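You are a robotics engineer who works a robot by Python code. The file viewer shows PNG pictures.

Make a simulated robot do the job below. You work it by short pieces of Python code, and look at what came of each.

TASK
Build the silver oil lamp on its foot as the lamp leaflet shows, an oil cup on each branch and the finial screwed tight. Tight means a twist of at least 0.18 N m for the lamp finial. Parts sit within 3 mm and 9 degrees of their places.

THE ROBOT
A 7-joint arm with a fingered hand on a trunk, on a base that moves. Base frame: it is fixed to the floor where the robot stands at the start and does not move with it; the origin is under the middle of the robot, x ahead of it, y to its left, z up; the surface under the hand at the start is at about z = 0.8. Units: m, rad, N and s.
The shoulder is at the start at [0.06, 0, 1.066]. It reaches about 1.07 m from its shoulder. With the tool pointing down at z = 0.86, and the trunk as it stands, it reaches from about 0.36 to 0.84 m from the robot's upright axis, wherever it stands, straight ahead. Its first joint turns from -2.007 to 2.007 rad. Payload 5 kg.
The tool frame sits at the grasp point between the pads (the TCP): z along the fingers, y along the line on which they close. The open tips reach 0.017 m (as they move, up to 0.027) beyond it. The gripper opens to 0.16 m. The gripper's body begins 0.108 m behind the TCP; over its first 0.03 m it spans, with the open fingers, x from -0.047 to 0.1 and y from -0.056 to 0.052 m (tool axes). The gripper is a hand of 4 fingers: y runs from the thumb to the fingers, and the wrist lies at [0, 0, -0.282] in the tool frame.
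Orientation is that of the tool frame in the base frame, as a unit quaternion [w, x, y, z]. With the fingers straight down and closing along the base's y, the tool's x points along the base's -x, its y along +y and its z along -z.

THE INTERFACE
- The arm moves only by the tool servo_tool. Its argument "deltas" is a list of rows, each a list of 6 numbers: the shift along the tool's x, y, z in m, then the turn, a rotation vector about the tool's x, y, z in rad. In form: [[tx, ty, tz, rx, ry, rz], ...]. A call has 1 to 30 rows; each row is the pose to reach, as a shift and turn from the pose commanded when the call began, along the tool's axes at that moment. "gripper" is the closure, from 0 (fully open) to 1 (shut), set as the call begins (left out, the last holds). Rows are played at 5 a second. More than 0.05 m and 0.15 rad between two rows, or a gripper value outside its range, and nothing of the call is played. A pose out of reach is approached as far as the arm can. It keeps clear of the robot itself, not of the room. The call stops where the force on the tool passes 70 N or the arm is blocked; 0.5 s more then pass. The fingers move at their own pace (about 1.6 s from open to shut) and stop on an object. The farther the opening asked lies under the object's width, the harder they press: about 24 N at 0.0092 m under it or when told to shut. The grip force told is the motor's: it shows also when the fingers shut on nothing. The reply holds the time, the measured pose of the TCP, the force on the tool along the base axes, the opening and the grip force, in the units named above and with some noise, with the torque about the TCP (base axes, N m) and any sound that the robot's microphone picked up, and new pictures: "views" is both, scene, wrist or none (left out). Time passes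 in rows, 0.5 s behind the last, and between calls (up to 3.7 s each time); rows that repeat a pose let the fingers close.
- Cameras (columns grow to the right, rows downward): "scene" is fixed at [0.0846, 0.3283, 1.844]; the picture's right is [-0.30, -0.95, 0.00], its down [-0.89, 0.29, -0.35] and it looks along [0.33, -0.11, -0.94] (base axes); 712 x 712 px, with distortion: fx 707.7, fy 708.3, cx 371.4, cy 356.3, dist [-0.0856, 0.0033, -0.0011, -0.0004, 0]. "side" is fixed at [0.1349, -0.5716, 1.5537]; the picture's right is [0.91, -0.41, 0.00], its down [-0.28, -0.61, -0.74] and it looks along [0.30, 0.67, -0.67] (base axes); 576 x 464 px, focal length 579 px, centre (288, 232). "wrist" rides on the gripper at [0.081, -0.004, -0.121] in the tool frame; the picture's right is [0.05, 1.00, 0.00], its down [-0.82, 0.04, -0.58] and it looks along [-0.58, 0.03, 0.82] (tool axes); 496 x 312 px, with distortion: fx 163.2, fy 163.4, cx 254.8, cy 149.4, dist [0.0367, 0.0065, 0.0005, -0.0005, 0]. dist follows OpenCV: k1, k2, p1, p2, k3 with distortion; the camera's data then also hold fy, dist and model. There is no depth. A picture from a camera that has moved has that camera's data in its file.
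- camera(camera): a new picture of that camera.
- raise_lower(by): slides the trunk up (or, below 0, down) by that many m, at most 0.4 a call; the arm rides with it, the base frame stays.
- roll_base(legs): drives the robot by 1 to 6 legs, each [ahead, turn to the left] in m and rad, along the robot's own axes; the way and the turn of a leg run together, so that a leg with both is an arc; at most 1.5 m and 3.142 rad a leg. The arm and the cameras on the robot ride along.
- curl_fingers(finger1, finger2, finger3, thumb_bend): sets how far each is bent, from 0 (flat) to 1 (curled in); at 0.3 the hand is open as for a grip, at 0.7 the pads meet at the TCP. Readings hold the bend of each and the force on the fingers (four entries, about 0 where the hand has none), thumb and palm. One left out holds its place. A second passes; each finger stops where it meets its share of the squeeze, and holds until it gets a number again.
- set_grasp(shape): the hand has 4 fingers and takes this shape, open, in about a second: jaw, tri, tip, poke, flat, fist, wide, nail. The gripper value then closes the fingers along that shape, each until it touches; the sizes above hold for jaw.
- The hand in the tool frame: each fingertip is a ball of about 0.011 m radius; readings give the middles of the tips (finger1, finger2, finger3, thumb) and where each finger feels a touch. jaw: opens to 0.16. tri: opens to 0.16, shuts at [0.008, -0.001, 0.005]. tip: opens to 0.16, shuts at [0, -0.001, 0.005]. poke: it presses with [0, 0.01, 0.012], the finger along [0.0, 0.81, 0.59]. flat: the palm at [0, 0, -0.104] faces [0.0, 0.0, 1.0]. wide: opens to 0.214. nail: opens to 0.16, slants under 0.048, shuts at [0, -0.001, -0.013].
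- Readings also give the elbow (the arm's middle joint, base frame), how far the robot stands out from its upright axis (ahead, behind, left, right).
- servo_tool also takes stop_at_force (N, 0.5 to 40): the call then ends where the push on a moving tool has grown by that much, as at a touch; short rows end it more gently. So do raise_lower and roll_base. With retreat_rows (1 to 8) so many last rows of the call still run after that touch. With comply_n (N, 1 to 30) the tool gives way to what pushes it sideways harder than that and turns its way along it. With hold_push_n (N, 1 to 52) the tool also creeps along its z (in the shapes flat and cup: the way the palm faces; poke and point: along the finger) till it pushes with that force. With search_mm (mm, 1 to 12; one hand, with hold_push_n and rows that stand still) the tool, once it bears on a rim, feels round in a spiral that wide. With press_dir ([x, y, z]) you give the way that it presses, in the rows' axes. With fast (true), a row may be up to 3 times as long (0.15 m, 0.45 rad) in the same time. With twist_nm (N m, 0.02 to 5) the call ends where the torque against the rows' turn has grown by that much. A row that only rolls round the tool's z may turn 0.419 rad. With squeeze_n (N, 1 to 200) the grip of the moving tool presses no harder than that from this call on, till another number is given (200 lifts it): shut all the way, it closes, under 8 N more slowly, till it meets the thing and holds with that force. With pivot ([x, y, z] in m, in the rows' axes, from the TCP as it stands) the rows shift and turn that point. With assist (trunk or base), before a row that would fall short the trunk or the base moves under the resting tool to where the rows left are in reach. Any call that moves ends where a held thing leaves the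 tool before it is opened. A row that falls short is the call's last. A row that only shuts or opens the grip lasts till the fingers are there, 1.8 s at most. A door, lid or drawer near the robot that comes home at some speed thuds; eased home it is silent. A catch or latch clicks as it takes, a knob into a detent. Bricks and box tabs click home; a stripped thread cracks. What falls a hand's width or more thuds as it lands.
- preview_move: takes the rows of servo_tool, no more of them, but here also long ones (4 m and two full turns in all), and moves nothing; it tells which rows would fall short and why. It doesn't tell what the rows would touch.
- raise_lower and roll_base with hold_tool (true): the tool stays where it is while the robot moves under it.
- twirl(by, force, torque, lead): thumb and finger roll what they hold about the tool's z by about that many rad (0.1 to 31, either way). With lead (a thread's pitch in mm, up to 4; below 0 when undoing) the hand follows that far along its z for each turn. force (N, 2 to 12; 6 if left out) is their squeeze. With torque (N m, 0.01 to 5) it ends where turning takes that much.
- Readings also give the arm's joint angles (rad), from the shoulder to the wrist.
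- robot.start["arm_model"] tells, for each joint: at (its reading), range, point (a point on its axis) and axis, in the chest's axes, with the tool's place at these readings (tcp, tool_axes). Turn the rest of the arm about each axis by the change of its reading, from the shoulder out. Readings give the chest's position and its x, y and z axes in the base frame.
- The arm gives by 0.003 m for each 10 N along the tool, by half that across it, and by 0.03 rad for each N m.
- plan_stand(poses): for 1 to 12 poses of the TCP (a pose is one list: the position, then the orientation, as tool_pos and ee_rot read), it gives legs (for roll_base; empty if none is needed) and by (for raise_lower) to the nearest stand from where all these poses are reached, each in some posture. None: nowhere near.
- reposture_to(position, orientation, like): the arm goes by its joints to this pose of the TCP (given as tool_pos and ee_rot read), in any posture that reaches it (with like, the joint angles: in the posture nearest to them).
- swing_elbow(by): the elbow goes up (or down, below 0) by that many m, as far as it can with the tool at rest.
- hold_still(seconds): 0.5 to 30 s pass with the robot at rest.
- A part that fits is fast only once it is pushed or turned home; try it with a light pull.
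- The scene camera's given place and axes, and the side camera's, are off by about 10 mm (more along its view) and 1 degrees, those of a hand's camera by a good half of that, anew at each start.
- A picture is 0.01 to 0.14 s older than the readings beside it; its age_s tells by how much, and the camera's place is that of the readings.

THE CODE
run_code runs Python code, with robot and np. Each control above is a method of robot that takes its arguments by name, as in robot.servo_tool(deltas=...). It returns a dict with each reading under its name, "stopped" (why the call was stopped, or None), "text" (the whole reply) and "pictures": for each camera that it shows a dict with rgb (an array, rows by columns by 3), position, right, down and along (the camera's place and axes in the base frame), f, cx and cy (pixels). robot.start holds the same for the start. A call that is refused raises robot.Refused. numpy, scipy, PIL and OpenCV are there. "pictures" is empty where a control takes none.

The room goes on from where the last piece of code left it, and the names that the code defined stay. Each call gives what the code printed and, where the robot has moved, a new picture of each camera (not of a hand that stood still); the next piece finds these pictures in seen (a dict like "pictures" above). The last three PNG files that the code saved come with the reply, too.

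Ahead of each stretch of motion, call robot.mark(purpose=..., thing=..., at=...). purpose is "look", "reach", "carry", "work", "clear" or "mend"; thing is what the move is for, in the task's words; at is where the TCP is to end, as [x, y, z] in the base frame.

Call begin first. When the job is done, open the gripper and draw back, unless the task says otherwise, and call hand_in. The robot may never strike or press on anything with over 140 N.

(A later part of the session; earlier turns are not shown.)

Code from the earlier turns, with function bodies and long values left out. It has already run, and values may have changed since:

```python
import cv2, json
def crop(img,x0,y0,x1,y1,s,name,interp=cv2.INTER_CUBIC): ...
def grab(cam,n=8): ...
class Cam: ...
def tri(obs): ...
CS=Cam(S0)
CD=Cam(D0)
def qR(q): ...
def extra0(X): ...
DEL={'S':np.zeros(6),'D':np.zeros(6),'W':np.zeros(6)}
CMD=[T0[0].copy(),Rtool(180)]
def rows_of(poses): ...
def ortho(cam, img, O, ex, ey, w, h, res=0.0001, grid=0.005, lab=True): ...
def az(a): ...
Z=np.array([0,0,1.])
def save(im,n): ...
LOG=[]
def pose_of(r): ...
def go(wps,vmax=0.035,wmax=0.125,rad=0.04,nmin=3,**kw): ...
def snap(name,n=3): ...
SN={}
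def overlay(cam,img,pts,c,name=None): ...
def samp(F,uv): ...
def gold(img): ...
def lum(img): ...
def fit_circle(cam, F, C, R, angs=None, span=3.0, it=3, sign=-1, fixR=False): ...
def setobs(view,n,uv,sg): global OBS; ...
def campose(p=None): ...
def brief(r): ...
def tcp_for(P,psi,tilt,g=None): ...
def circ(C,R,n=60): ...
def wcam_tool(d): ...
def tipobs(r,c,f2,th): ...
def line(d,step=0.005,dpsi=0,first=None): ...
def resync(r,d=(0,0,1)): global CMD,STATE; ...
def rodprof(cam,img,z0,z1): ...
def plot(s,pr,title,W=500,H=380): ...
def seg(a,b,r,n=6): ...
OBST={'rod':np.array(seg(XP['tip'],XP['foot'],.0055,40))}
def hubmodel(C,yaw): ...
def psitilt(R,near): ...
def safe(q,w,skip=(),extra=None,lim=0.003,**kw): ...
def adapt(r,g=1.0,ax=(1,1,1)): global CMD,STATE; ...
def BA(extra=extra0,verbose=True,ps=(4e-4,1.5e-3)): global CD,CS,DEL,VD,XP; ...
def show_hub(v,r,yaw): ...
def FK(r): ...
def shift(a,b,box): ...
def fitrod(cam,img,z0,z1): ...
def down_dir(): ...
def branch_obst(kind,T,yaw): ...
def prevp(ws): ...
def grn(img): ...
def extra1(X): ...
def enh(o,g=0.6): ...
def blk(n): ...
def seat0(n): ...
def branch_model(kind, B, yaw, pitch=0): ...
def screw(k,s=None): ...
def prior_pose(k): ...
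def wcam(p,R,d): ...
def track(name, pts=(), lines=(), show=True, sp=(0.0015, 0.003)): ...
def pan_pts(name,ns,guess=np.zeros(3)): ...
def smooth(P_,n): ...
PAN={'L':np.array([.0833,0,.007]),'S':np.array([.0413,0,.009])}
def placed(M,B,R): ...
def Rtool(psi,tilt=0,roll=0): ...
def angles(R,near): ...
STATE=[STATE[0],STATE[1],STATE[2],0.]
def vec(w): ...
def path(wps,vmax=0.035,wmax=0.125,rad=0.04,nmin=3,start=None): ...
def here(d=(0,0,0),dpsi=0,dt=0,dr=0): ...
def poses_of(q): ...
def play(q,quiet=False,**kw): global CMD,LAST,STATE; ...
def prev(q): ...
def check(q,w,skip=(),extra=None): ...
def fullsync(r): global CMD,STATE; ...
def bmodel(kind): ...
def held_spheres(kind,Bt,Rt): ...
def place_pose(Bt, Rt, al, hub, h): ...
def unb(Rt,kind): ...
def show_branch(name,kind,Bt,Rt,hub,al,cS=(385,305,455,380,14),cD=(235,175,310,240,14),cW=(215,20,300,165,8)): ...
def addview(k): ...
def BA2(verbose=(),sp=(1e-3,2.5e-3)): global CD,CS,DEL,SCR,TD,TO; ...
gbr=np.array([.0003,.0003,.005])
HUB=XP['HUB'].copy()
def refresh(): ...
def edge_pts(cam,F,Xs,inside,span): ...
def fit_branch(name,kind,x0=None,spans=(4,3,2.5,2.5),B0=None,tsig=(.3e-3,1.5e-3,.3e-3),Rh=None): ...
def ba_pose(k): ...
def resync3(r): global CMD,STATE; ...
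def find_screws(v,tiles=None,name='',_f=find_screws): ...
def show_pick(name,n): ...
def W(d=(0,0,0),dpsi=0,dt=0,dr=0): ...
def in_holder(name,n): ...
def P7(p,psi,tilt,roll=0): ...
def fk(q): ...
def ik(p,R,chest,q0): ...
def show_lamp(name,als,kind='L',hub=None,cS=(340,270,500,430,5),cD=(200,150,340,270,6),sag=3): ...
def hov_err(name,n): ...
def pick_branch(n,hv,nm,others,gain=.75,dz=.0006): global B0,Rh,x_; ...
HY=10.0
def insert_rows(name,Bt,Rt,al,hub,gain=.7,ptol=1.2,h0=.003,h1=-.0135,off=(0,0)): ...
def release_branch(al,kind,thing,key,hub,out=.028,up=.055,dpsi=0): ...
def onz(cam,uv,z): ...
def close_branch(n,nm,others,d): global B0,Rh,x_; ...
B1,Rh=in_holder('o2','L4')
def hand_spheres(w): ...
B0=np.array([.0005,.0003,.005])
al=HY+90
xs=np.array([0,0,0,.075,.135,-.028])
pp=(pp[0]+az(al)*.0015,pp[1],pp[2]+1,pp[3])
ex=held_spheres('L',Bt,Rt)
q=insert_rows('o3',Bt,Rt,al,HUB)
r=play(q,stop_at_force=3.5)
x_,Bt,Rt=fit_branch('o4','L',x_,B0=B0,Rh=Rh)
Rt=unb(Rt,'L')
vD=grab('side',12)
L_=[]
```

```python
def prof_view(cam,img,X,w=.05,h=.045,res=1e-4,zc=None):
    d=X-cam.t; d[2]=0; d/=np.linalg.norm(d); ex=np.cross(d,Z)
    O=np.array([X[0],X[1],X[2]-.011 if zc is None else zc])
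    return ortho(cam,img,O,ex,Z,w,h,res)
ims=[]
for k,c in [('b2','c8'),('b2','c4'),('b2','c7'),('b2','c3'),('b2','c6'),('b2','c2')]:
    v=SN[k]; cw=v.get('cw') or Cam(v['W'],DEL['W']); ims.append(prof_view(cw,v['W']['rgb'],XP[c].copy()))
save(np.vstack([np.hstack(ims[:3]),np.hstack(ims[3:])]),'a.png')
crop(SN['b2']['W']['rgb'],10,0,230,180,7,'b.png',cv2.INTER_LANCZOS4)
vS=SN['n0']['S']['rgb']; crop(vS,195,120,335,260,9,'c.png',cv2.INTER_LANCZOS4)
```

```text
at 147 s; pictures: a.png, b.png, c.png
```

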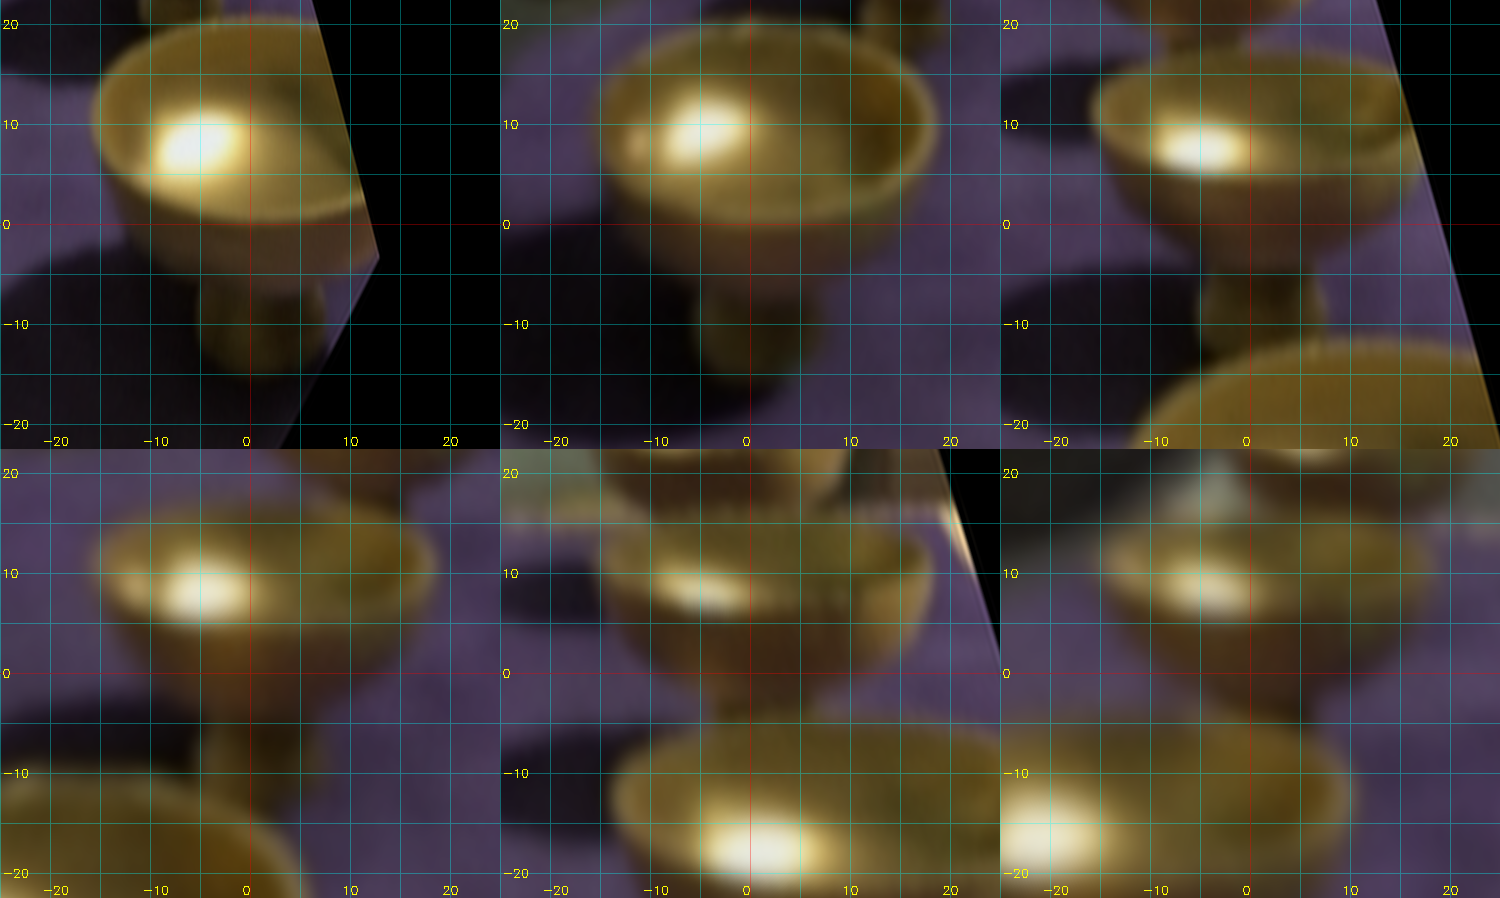

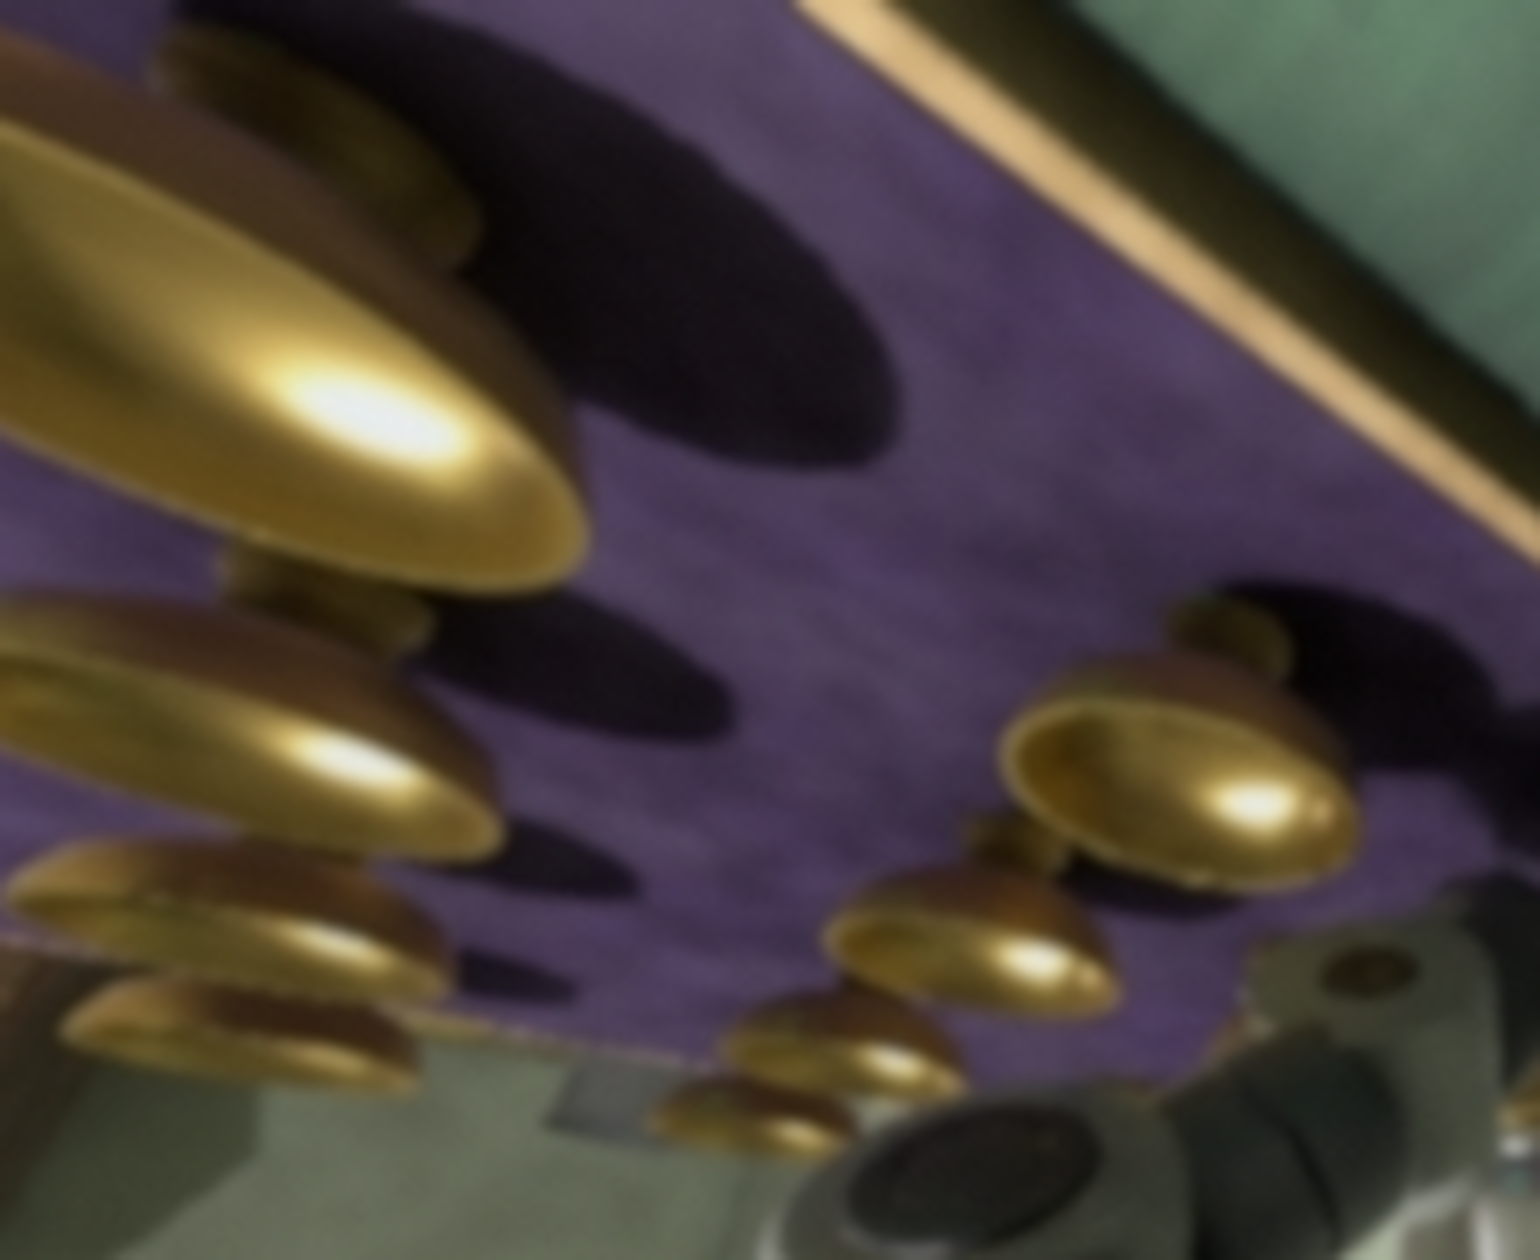

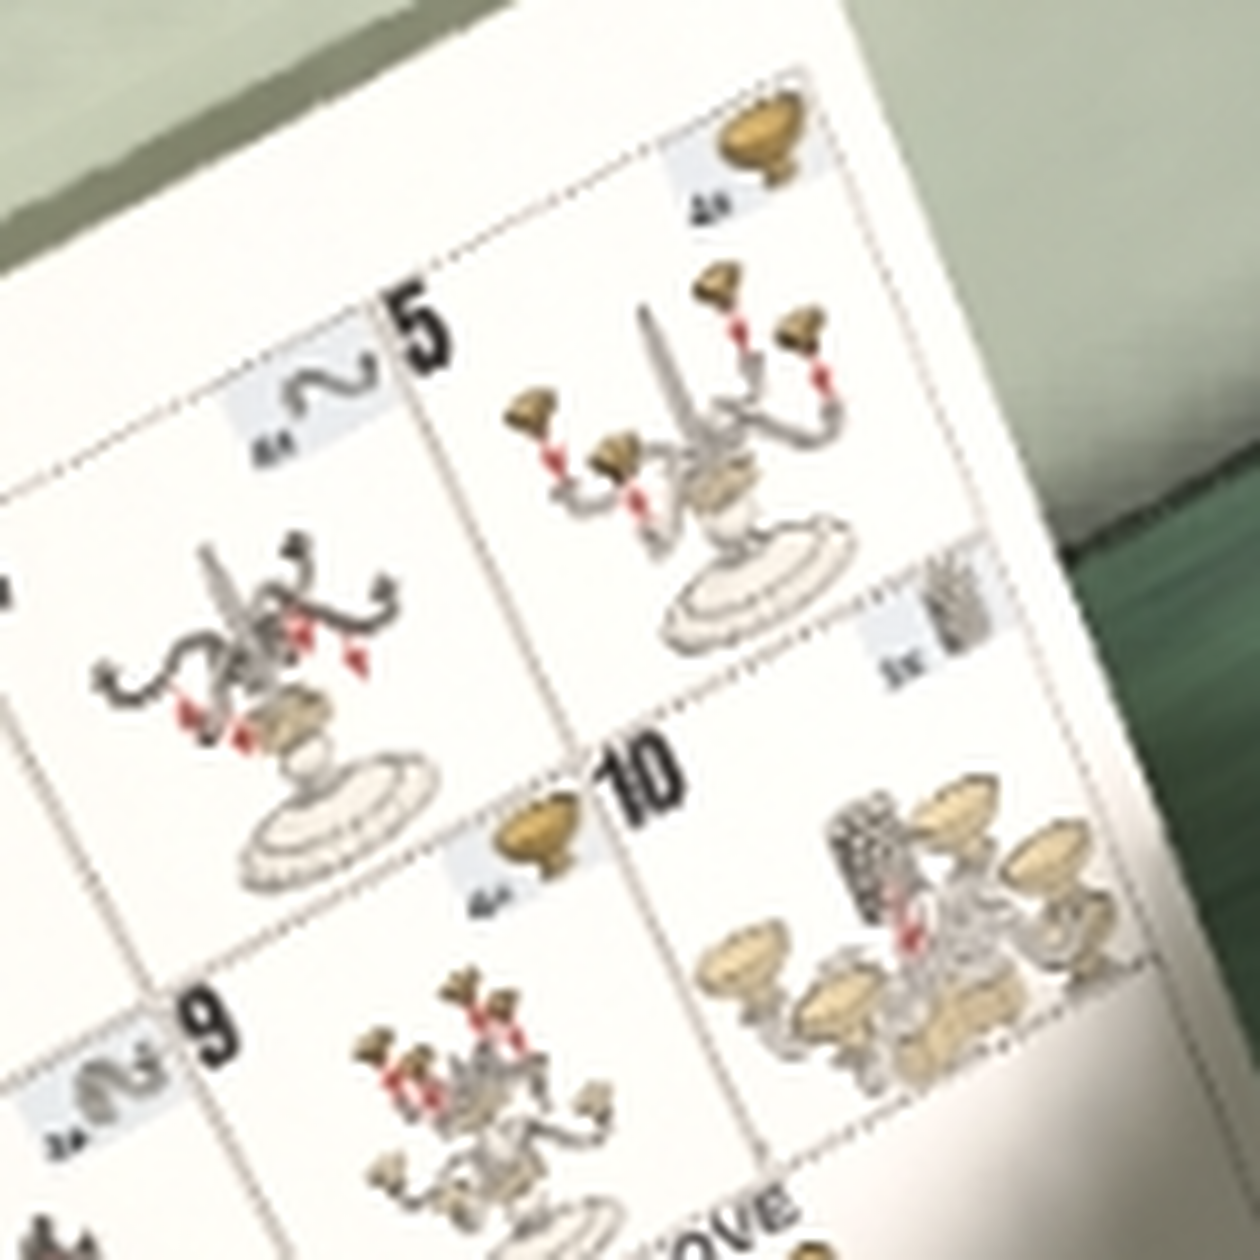

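```python
OBST['B1']=branch_obst('L',HUB+az(al)*.0198,al); p0=STATE[0].copy()
w1=(p0+az(al)*.028+Z*.06,STATE[1],STATE[2]+1,-2)
robot.mark(purpose='clear',thing='long branch 4',at=list(map(float,w1[0])))
r=robot.curl_fingers(finger2=.62,thumb_bend=.62); LAST=r; LOG.append(r); print(r['bend'],r['fingertips'],r['finger forces'],r['shape'])
assert r['fingertips'][1][1]>.018 and r['fingertips'][3][1]<-.02
r=safe(path([w1],vmax=.025),.03,lim=0)
v=snap('o5'); track('o5'); show_lamp('o5',[HY,HY-90,HY+180,HY+90],cD=(180,150,340,270,5))
```

```text
[0.0, 0.62, 0.0, 0.61] [[0.0295, 0.1268, -0.0179], [0.0, 0.0262, 0.0056], [-0.0304, 0.1264, -0.0162], [0.0, -0.0274, 0.0024]] [0.0, 0.0, 0.0, 0.1, 0.0, 0.0] fingers
6 rows; every row is in reach {'rod': (0.0126, [-0.032, 0.0, -0.122], [0.404, 0.174, 0.915]), 'hub': (0.0069, [0.0, -0.028, 0.005], [0.404, 0.174, 0.915]), 'B0': (0.0067, [0.0, 0.026, 0.005], [0.404, 0.174, 0.915]), 'B2': (0.0044, [0.0, -0.028, 0.005], [0.404, 0.174, 0.915]), 'B1': (0.0102, [0.0, -0.028, 0.005], [0.404, 0.174, 0.915])}
t 149.9 pos [0.3978 0.1996 0.9736] err mm [-1.9285 -0.8675  1.8351] rot [ 0.0006 -0.0061  0.0009] F [-0.1, -1.1, 0.0] M [0.0, -0.03, 0.01] w 0.1441 gf 0.0 stop None
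   tips [0.0003, 0.0266, 0.0062] [0.001, -0.029, 0.0046] ff [0.0, 0.0, 0.1, 0.0, 0.0, 0.0] q [-0.01, 0.354, 0.742, 1.894, -0.995, 1.426, 0.422]
    ["joints allow a turn about the tool's z of: [2.618, -3.491]"]
   cam-derived err mm [-3.3832 -0.7751  1.3262] rot [ 0.0008 -0.0009 -0.0014]
o5 true-cam [ 1.1 -0.   0.5  0.   0.3 -0. ] true-cmd [-2.3 -0.8  1.8] [ 0.8 -0.6 -1.5] [('D', 3), ('D', 4)] res [ 0.   0.2 -0.1 -0.1]
at 150 s; pictures: scene, wrist, side, b.png, c.png
```

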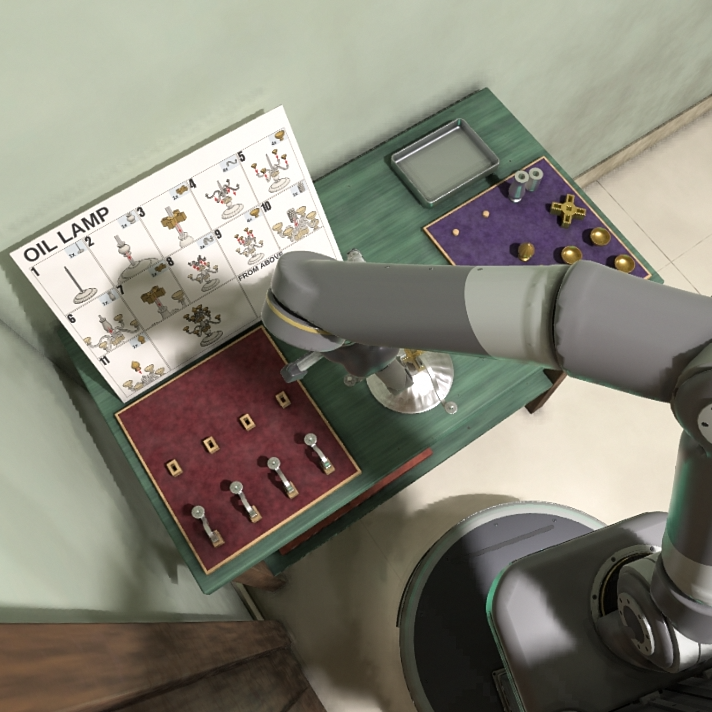

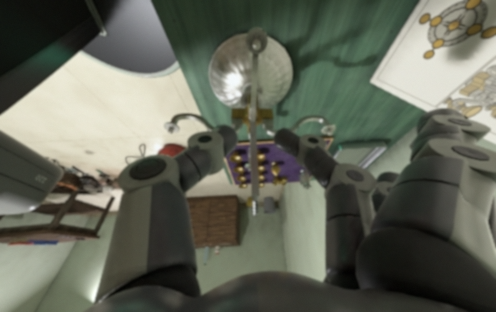

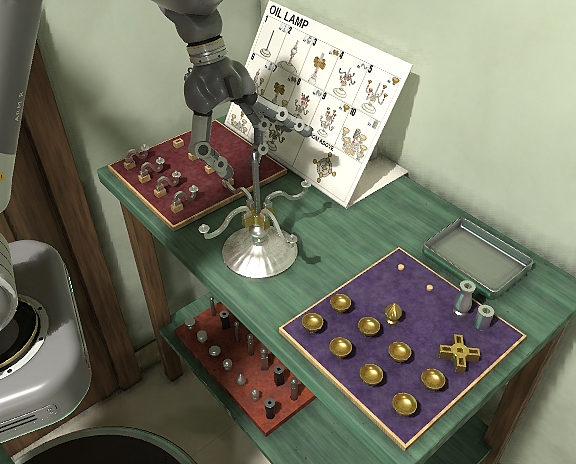

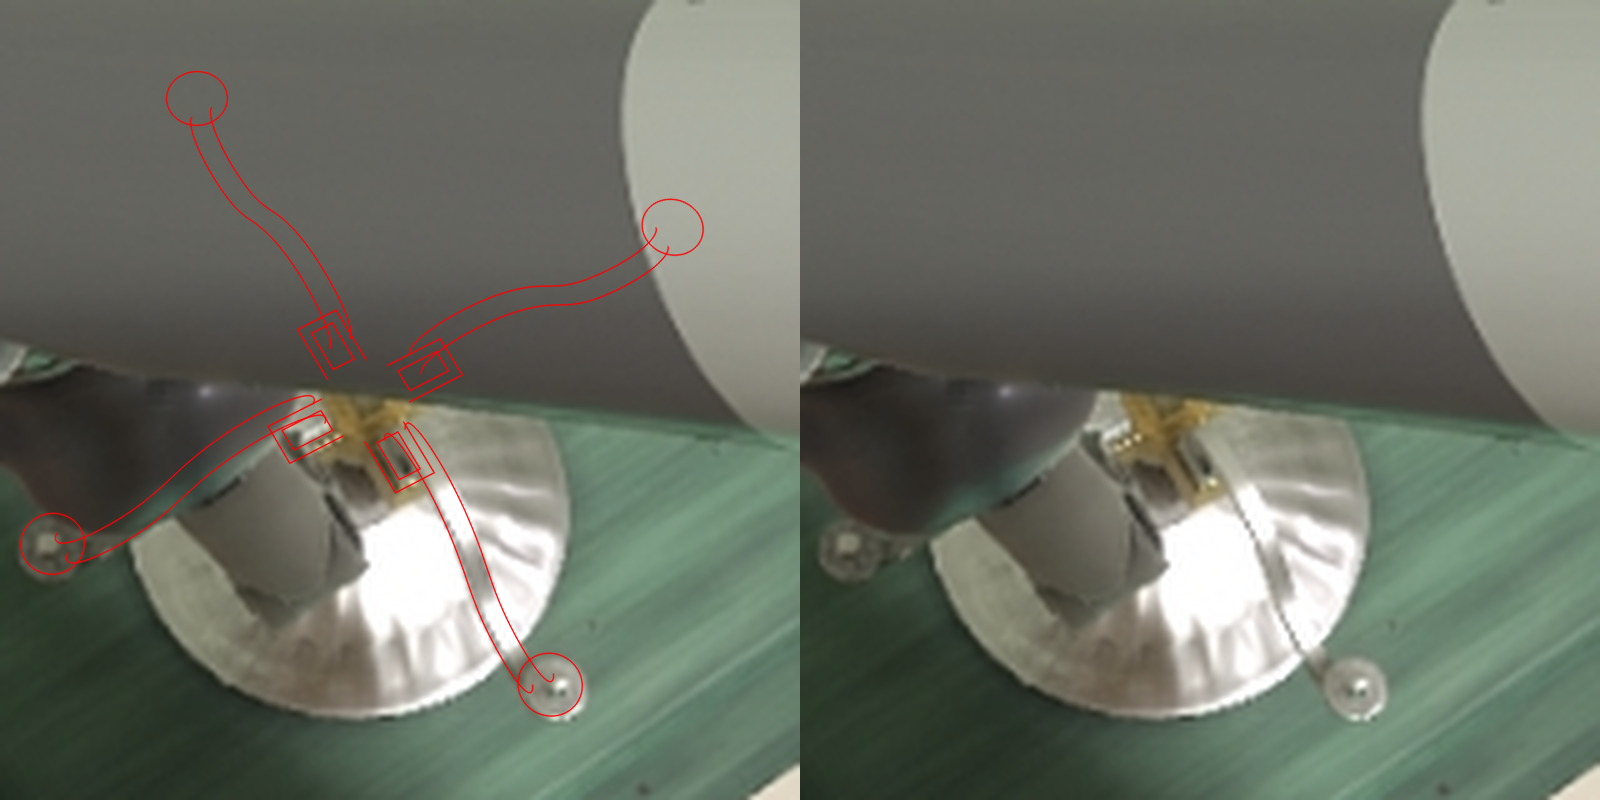

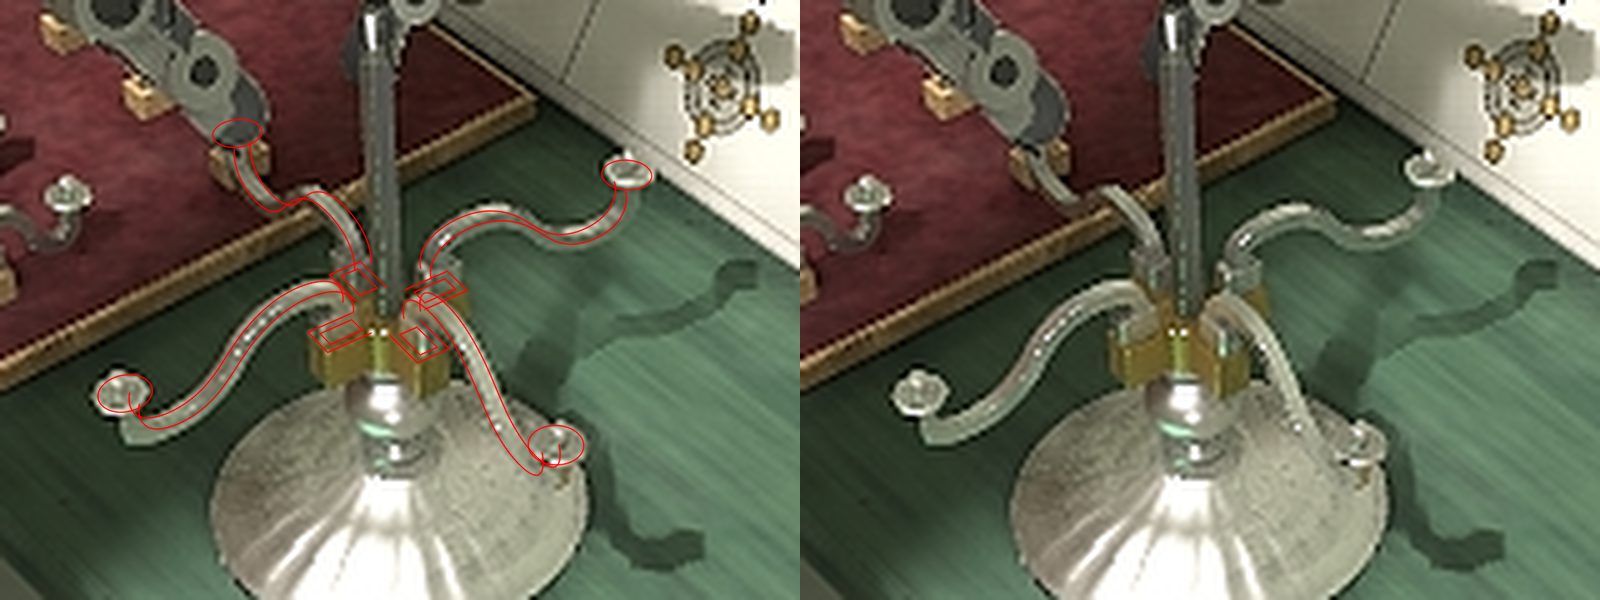

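```python
def cup_obst(X):
    X=np.asarray(X,float)
    return np.vstack([np.c_[circ(X-Z*.002,.0148,17),np.full(17,.002)],np.c_[circ(X-Z*.007,.011,11),np.full(11,.003)],[np.r_[X-Z*.016,.0065]]])
for i in range(1,9): OBST['c%d'%i]=cup_obst(XP['c%d'%i])
def col(X,z0,r,n=8): return np.array(seg([X[0],X[1],z0],[X[0],X[1],X[2]-r*.4],r,n))
OBST['vase']=col(XP['vase'],.82,.0145); OBST['cyl']=col(XP['cyl'],.82,.0135)
OBST['fin']=np.array([np.r_[XP['fin']-Z*.003,.004],np.r_[XP['fin']-Z*.011,.008],np.r_[XP['fin']-Z*.021,.0135],np.r_[XP['fin']-Z*.036,.01]])
OBST['hubB']=np.array([np.r_[XP['hubB']+az(-32+90*k)*rr-Z*.006,.009] for k in range(4) for rr in(.008,.015,.022)])
IDLE=[[.095,.004],[.124,-.015]]
CT=12.; CDEP=.0025
def cup_grip(n,psi): return tcp_for(XP[n]-Z*CDEP,psi,CT,gbr)
for n,ps in[('c4',151),('c3',151),('c5',61),('c1',61),('c8',-29)]:
    g_=cup_grip(n,ps); print(n,check([np.r_[g_+Z*h,ps,CT,0] for h in(0,.01,.02,.03)],.043,skip=[n]+(['c4'] if n=='c3' else [])))
gp=cup_grip('c4',151); hov=gp+Z*.03
wps=[(np.array([.40,.20,1.06]),108,17,0),(np.array([.43,.09,1.07]),128,14,0),(hov+np.array([0,.015,.09]),148,CT,0),(hov,151,CT,0)]
q=path(wps,vmax=.035,rad=.05); print(len(q),prev(q),check(q,.043))
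```

```text
c4 {'c3': (0.0173, [0.0, -0.034, 0.005], [0.47, -0.044, 0.836]), 'c7': (0.0164, [0.0, -0.048, -0.017], [0.47, -0.044, 0.836]), 'c8': (0.015, [0.0, -0.039, -0.002], [0.47, -0.044, 0.836]), 'B3': (0.0151, [0.03, 0.059, -0.089], [0.47, -0.044, 0.836])}
c3 {'fin': (0.0136, [0.0, 0.032, 0.005], [0.488, -0.105, 0.841]), 'c2': (0.0172, [0.0, -0.034, 0.005], [0.488, -0.105, 0.836]), 'c6': (0.0165, [0.0, -0.048, -0.017], [0.488, -0.105, 0.836]), 'c7': (0.0149, [0.0, -0.039, -0.002], [0.488, -0.105, 0.836])}
c5 {'c1': (0.0156, [0.0, 0.048, -0.017], [0.464, -0.245, 0.836]), 'c6': (0.0164, [0.0, -0.039, -0.002], [0.464, -0.245, 0.836])}
c1 {'c2': (0.0165, [0.0, -0.039, -0.002], [0.523, -0.228, 0.835]), 'c5': (0.0156, [0.0, -0.034, 0.005], [0.523, -0.228, 0.835]), 'c6': (0.0158, [0.0, -0.048, -0.017], [0.523, -0.228, 0.835]), 'hubB': (0.0121, [0.03, 0.09, -0.006], [0.523, -0.228, 0.835])}
c8 {'c4': (0.015, [0.0, -0.039, -0.002], [0.412, -0.061, 0.836]), 'c7': (0.0151, [0.03, 0.086, -0.016], [0.412, -0.061, 0.836])}
16 every row is in reach {}
at 150 s; pictures: scene, wrist, side
```

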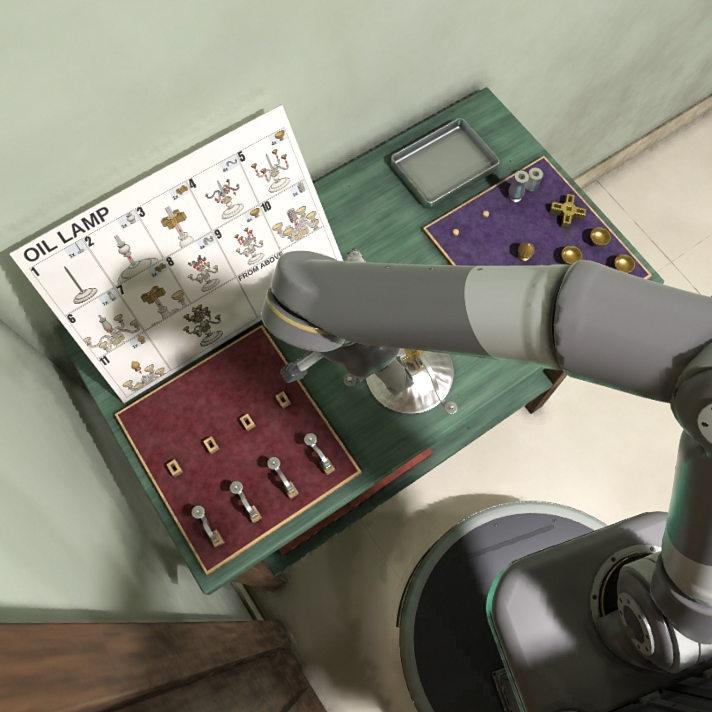

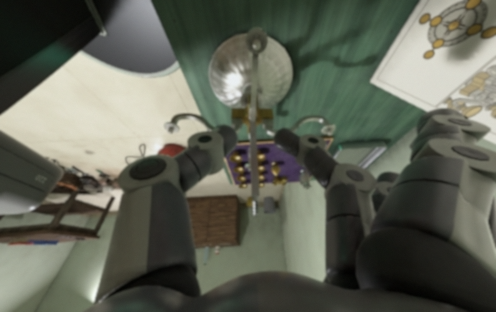

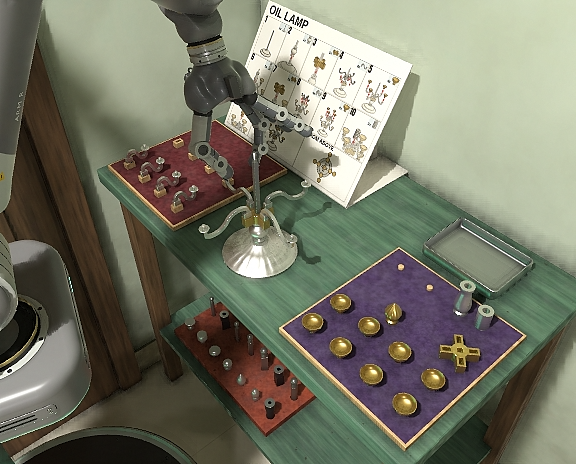

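```python
robot.mark(purpose='reach',thing='oil cup 1',at=list(map(float,gp)))
r=safe(q,.043,lim=.008,gripper=.73); print(r['shape'],r['bend'],r['fingertips'])
v=snap('p0'); track('p0')
def cup_pts(name,ns):
    v=SN[name]; cw=Cam(v['W'],DEL['W']); G_=gold(v['W']['rgb']); out=[]
    for n in ns:
        if not(20<cw.proj(XP[n])[0]<476 and 15<cw.proj(XP[n])[1]<300): continue
        C,uv,b,rms=fit_circle(cw,G_,XP[n],0.0167,span=4); print(n,np.round((C-XP[n])[:2]*1e3,1),round(b,2),round(rms,2))
        out.append((XP[n],uv,.5))
    return out
pts=cup_pts('p0',['c4'])
M={n:circ(XP[n],.0167) for n in['c4','c3','c8','c7']}; M['st']=circ(XP['c4']-Z*.0217,.006)
c_=(150,30,340,190,4); save(np.hstack([overlay(v['cw'],v['W']['rgb'],M,c_),overlay(v['cw'],v['W']['rgb'],{},c_)]),'a.png')
```

```text
16 rows; every row is in reach {}
t 153.4 pos [ 0.4676 -0.0405  0.8647] err mm [-2.8785  3.3594 -1.0846] rot [-0.0031  0.0033  0.0016] F [0.4, 0.4, 0.2] M [0.01, -0.01, 0.0] w 0.0433 gf 0.2 stop None
   tips [-0.0002, 0.0321, 0.0065] [-0.0003, -0.0338, 0.0036] ff [0.0, 0.0, 0.0, 0.1, 0.0, 0.0] q [0.496, 0.374, 0.532, 2.128, -0.719, 0.667, -0.801]
    ["joints allow a turn about the tool's z of: [5.934, -2.443]"]
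   cam-derived err mm [-2.0054  1.9484  0.0471] rot [-0.0051  0.007   0.0016]
tip [0.01, 0.59, 0.01, 0.59] [[0.0297, 0.1248, -0.0154], [-0.0002, 0.0321, 0.0065], [-0.0309, 0.1257, -0.0145], [-0.0003, -0.0338, 0.0036]]
p0 true-cam [-0.6  0.7 -0.6 -0.2 -0.4  0.1] true-cmd [-2.6  2.6 -0.6] [-5.3  6.6  1.7] [('D', 4), ('D', 5)] res [ 0.6  0.3 -0.6 -0.4]
c4 [ 1.3 -0.6] 1.13 0.14
at 153 s; pictures: scene, wrist, side, a.png
```

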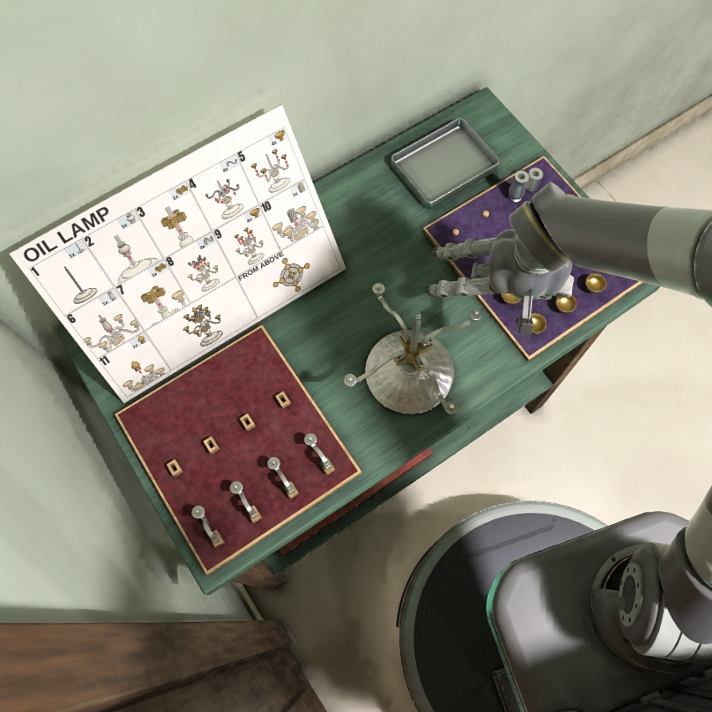

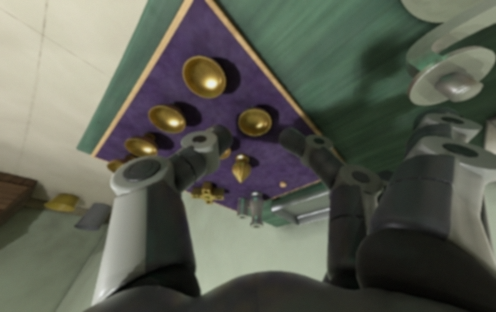

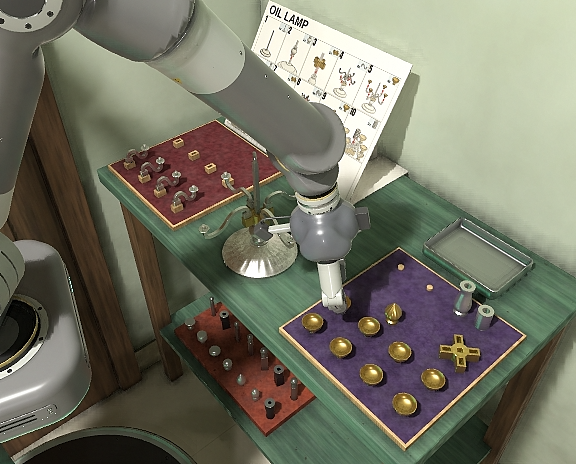

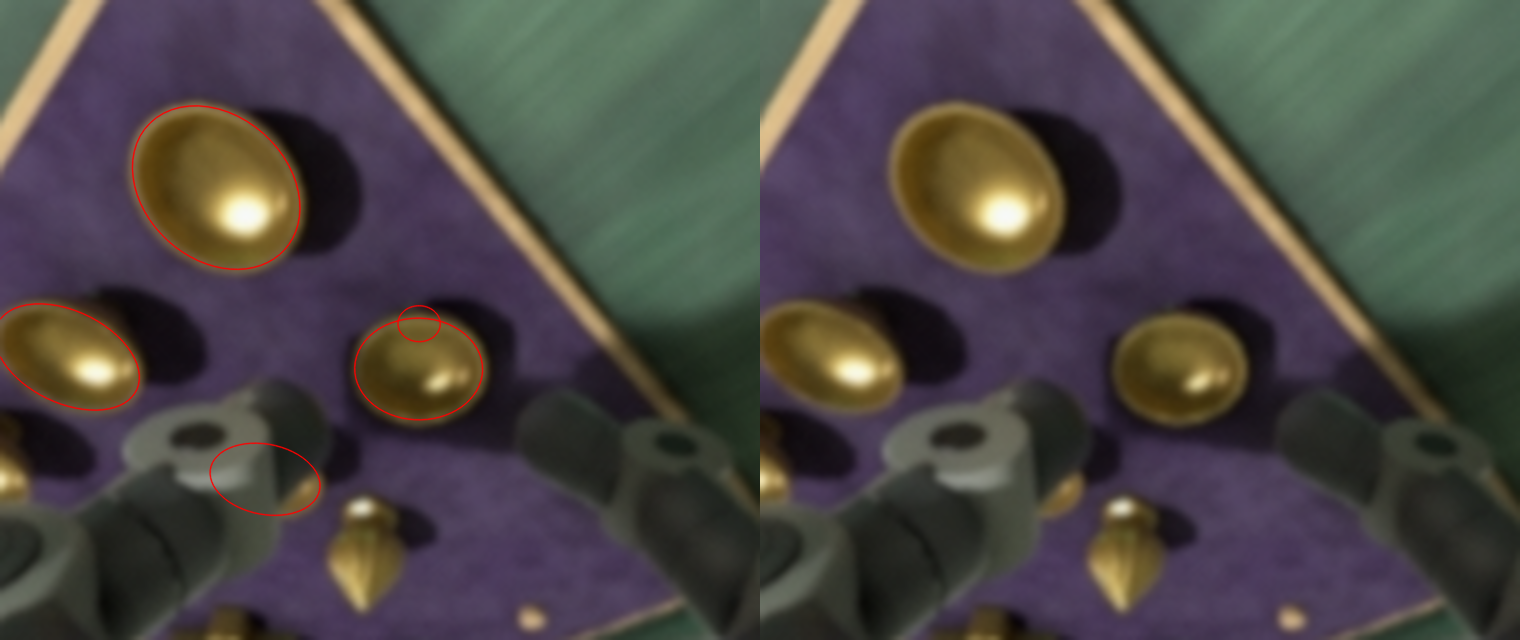

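```python
pts=cup_pts('p0',['c4','c8']); track('p0',pts)
def cup_err(name,n):
    p,R=SN[name]['T']; return (p+R@gbr)-(XP[n]-Z*CDEP)
print(cup_err('p0','c4')*1e3)
def meas_pans(name,als,hub,kind,show=True,views='SD'):
    v=SN[name]; out={}; ims=[]
    for a_ in als:
        X=hub+az(a_)*(.0198+PAN[kind][0]+.0008)+Z*(.0075+PAN[kind][2]); ob=[]; row=[]
        for cn,cam in(('S',CS),('D',CD)):
            f=v[cn]['rgb'].astype(float); F=f[...,0]+.3*f[...,2]-.5*f[...,1]
            C_,uv,b,rms=fit_circle(cam,F,X,.0091,span=2.5); ob.append((cam,uv)); print(a_,cn,np.round((C_-X)[:2]*1e3,1),round(b,2),round(rms,2),end=' | ')
            u=np.round(uv).astype(int); row.append(overlay(cam,v[cn]['rgb'],{'c':circ(C_,.0091)},(u[0]-12,u[1]-12,u[0]+13,u[1]+13,14)))
        P_,res=tri(ob); out[a_]=P_; d=P_-hub; print(np.round(P_,4),'r %.4f az %.1f'%(np.hypot(*d[:2]),np.degrees(np.arctan2(d[1],d[0]))),np.round(res,2)); ims.append(np.vstack(row))
    if show: save(np.hstack(ims),'b.png')
    return out
SN['p0']['S']=grab('scene',8); SN['p0']['D']=grab('side',8)
PL=meas_pans('p0',[10.5,100.5,190.5,-79.5],HUB,'L')
```

```text
c4 [ 1.3 -0.6] 1.13 0.14
c8 [ 0.8 -0.8] 0.91 0.15
p0 true-cam [-0.7  0.5 -0.6 -0.4 -0.1  0. ] true-cmd [-2.7  2.5 -0.6] [-5.5  6.9  1.6] [('D', 4), ('D', 5)] res [ 0.6  0.4 -0.6 -0.3 -0.3 -0.1  0.1  0. ]
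[-2.7361  2.4457 29.4372]
10.5 S [ 1.5 -0.5] 0.05 0.14 | 10.5 D [-3.6 -5. ] 0.21 0.65 | [0.511  0.1703 0.9099] r 0.1046 az 10.0 [ 0.23  1.11  1.18 -0.72]
100.5 S [-0.9  0.4] 0.14 0.14 | 100.5 D [-0.6  2.6] 0.25 0.24 | [0.3877 0.2547 0.9142] r 0.1046 az 101.2 [-0.02 -0.06 -0.07  0.04]
190.5 S [-0.8  0.4] 0.08 0.33 | 190.5 D [-1.   1.7] 0.2 0.39 | [0.3047 0.1338 0.9137] r 0.1049 az -170.0 [ 0.02  0.06  0.06 -0.03]
-79.5 S [-1.4 -1.1] -0.62 0.29 | -79.5 D [ 0.  -1.7] -0.38 0.38 | [0.4264 0.0486 0.9121] r 0.1051 az -79.9 [-0.1  -0.4  -0.4   0.23]
at 153 s; pictures: b.png
```

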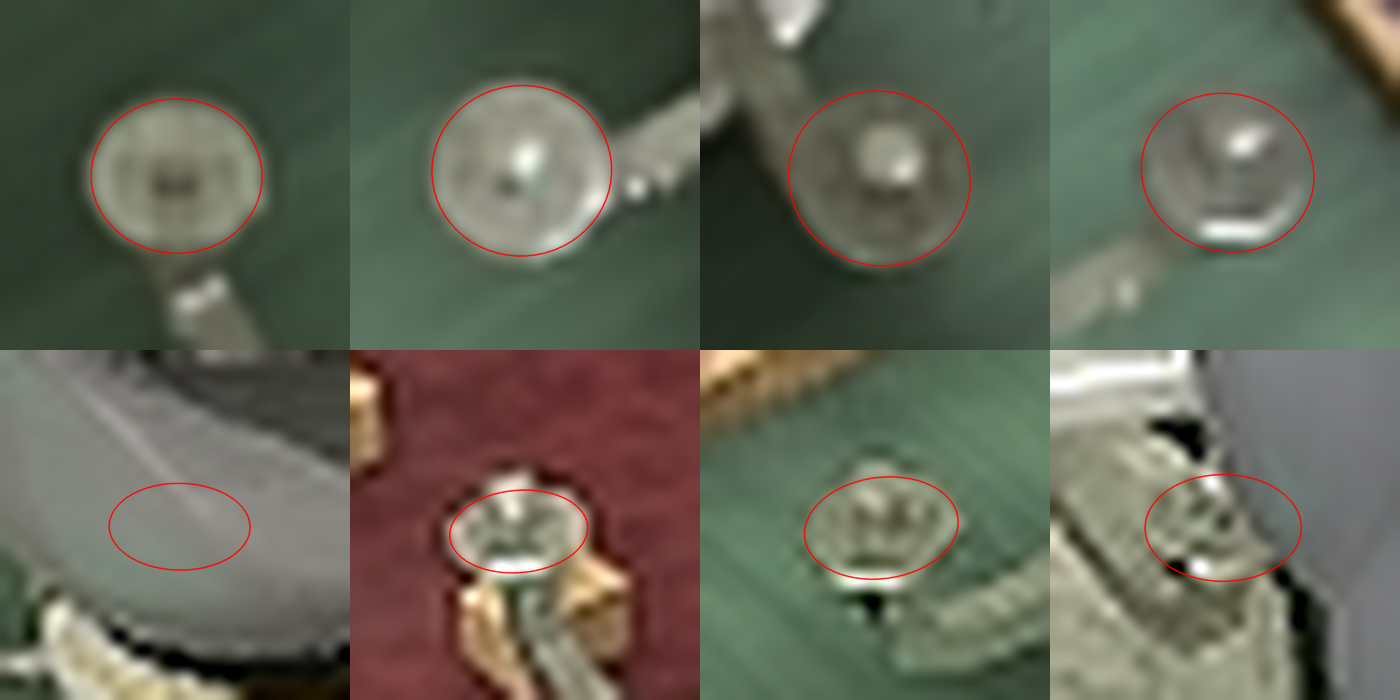

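```python
def pan_S(name,a_,hub,kind,z,r0=None):
    X=hub+az(a_)*(.0198+PAN[kind][0]+.0015 if r0 is None else r0); X[2]=z
    f=SN[name]['S']['rgb'].astype(float); F=f[...,0]+.3*f[...,2]-.5*f[...,1]
    C_,uv,b,rms=fit_circle(CS,F,X,.0091,span=2.5); d=C_-hub
    print('pan',a_,np.round(C_,4),'r %.4f az %.1f'%(np.hypot(*d[:2]),np.degrees(np.arctan2(d[1],d[0]))),round(b,2),round(rms,2)); return C_
PL={a_:pan_S('p0',a_+.5,HUB,'L',.9135) for a_ in(10,100,190,-80)}
def shift_cmd(e):
    global CMD,STATE
    CMD[0]=CMD[0]+np.asarray(e,float); STATE[0]=CMD[0].copy()
shift_cmd([-.0021,.0012,-.0003])
q=path([(gp,151,CT,0)],vmax=.014)
r=safe(q,.043,lim=.001)
v=snap('p1'); track('p1',cup_pts('p1',['c4','c8'])); print(cup_err('p1','c4')*1e3)
def show_cup(name,n,c_=(190,80,320,190,6)):
    v=SN[name]; M={'rim':circ(XP[n],.0172),'st':circ(XP[n]-Z*.0217,.006)}
    save(np.hstack([overlay(v['cw'],v['W']['rgb'],M,c_),overlay(v['cw'],v['W']['rgb'],{},c_)]),'a.png')
show_cup('p1','c4')
```

```text
pan 10.5 [0.5112 0.1707 0.9135] r 0.1049 az 10.2 0.04 0.14
pan 100.5 [0.3879 0.2547 0.9135] r 0.1045 az 101.1 0.13 0.14
pan 190.5 [0.3048 0.1338 0.9135] r 0.1048 az -169.9 0.08 0.33
pan -79.5 [0.4253 0.0491 0.9135] r 0.1045 az -80.5 -0.59 0.29
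5 rows; every row is in reach {'c4': (0.0036, [0.0, 0.032, 0.005], [0.47, -0.044, 0.836]), 'B3': (0.0151, [0.03, 0.059, -0.089], [0.47, -0.044, 0.837]), 'c3': (0.0173, [0.0, -0.034, 0.005], [0.47, -0.044, 0.836]), 'c8': (0.015, [0.0, -0.039, -0.002], [0.47, -0.044, 0.836]), 'c7': (0.0164, [0.0, -0.048, -0.017], [0.47, -0.044, 0.836])}
t 154.7 pos [ 0.471  -0.0451  0.836 ] err mm [ 0.5215 -1.2406  0.2154] rot [-0.0022  0.0051 -0.0023] F [0.8, -0.3, -0.5] M [0.01, 0.0, -0.03] w 0.0433 gf 0.0 stop None
   tips [-0.0002, 0.0321, 0.0065] [-0.0003, -0.0338, 0.0036] ff [0.1, 0.0, 0.1, 0.1, 0.0, 0.0] q [0.45, 0.438, 0.478, 2.126, -0.777, 0.602, -0.721]
    ["joints allow a turn about the tool's z of: [5.585, -2.443]"]
   cam-derived err mm [ 1.2219 -1.3178 -0.3236] rot [-0.0043  0.0085 -0.001 ]
c4 [-0.4 -0.4] 1.13 0.21
c8 [-0.5 -0.6] 0.85 0.17
p1 true-cam [ 0.3  0.6  0.2 -0.5 -1.4 -0.1] true-cmd [ 1.6 -0.7 -0.2] [-4.8  7.1 -1.1] [('D', 4), ('D', 5)] res [ 0.3  0.3  0.1 -0.3 -0.2 -0.   0.3  0.2]
[ 1.5259 -0.7445 -0.1563]
at 155 s; pictures: scene, wrist, side, a.png
```

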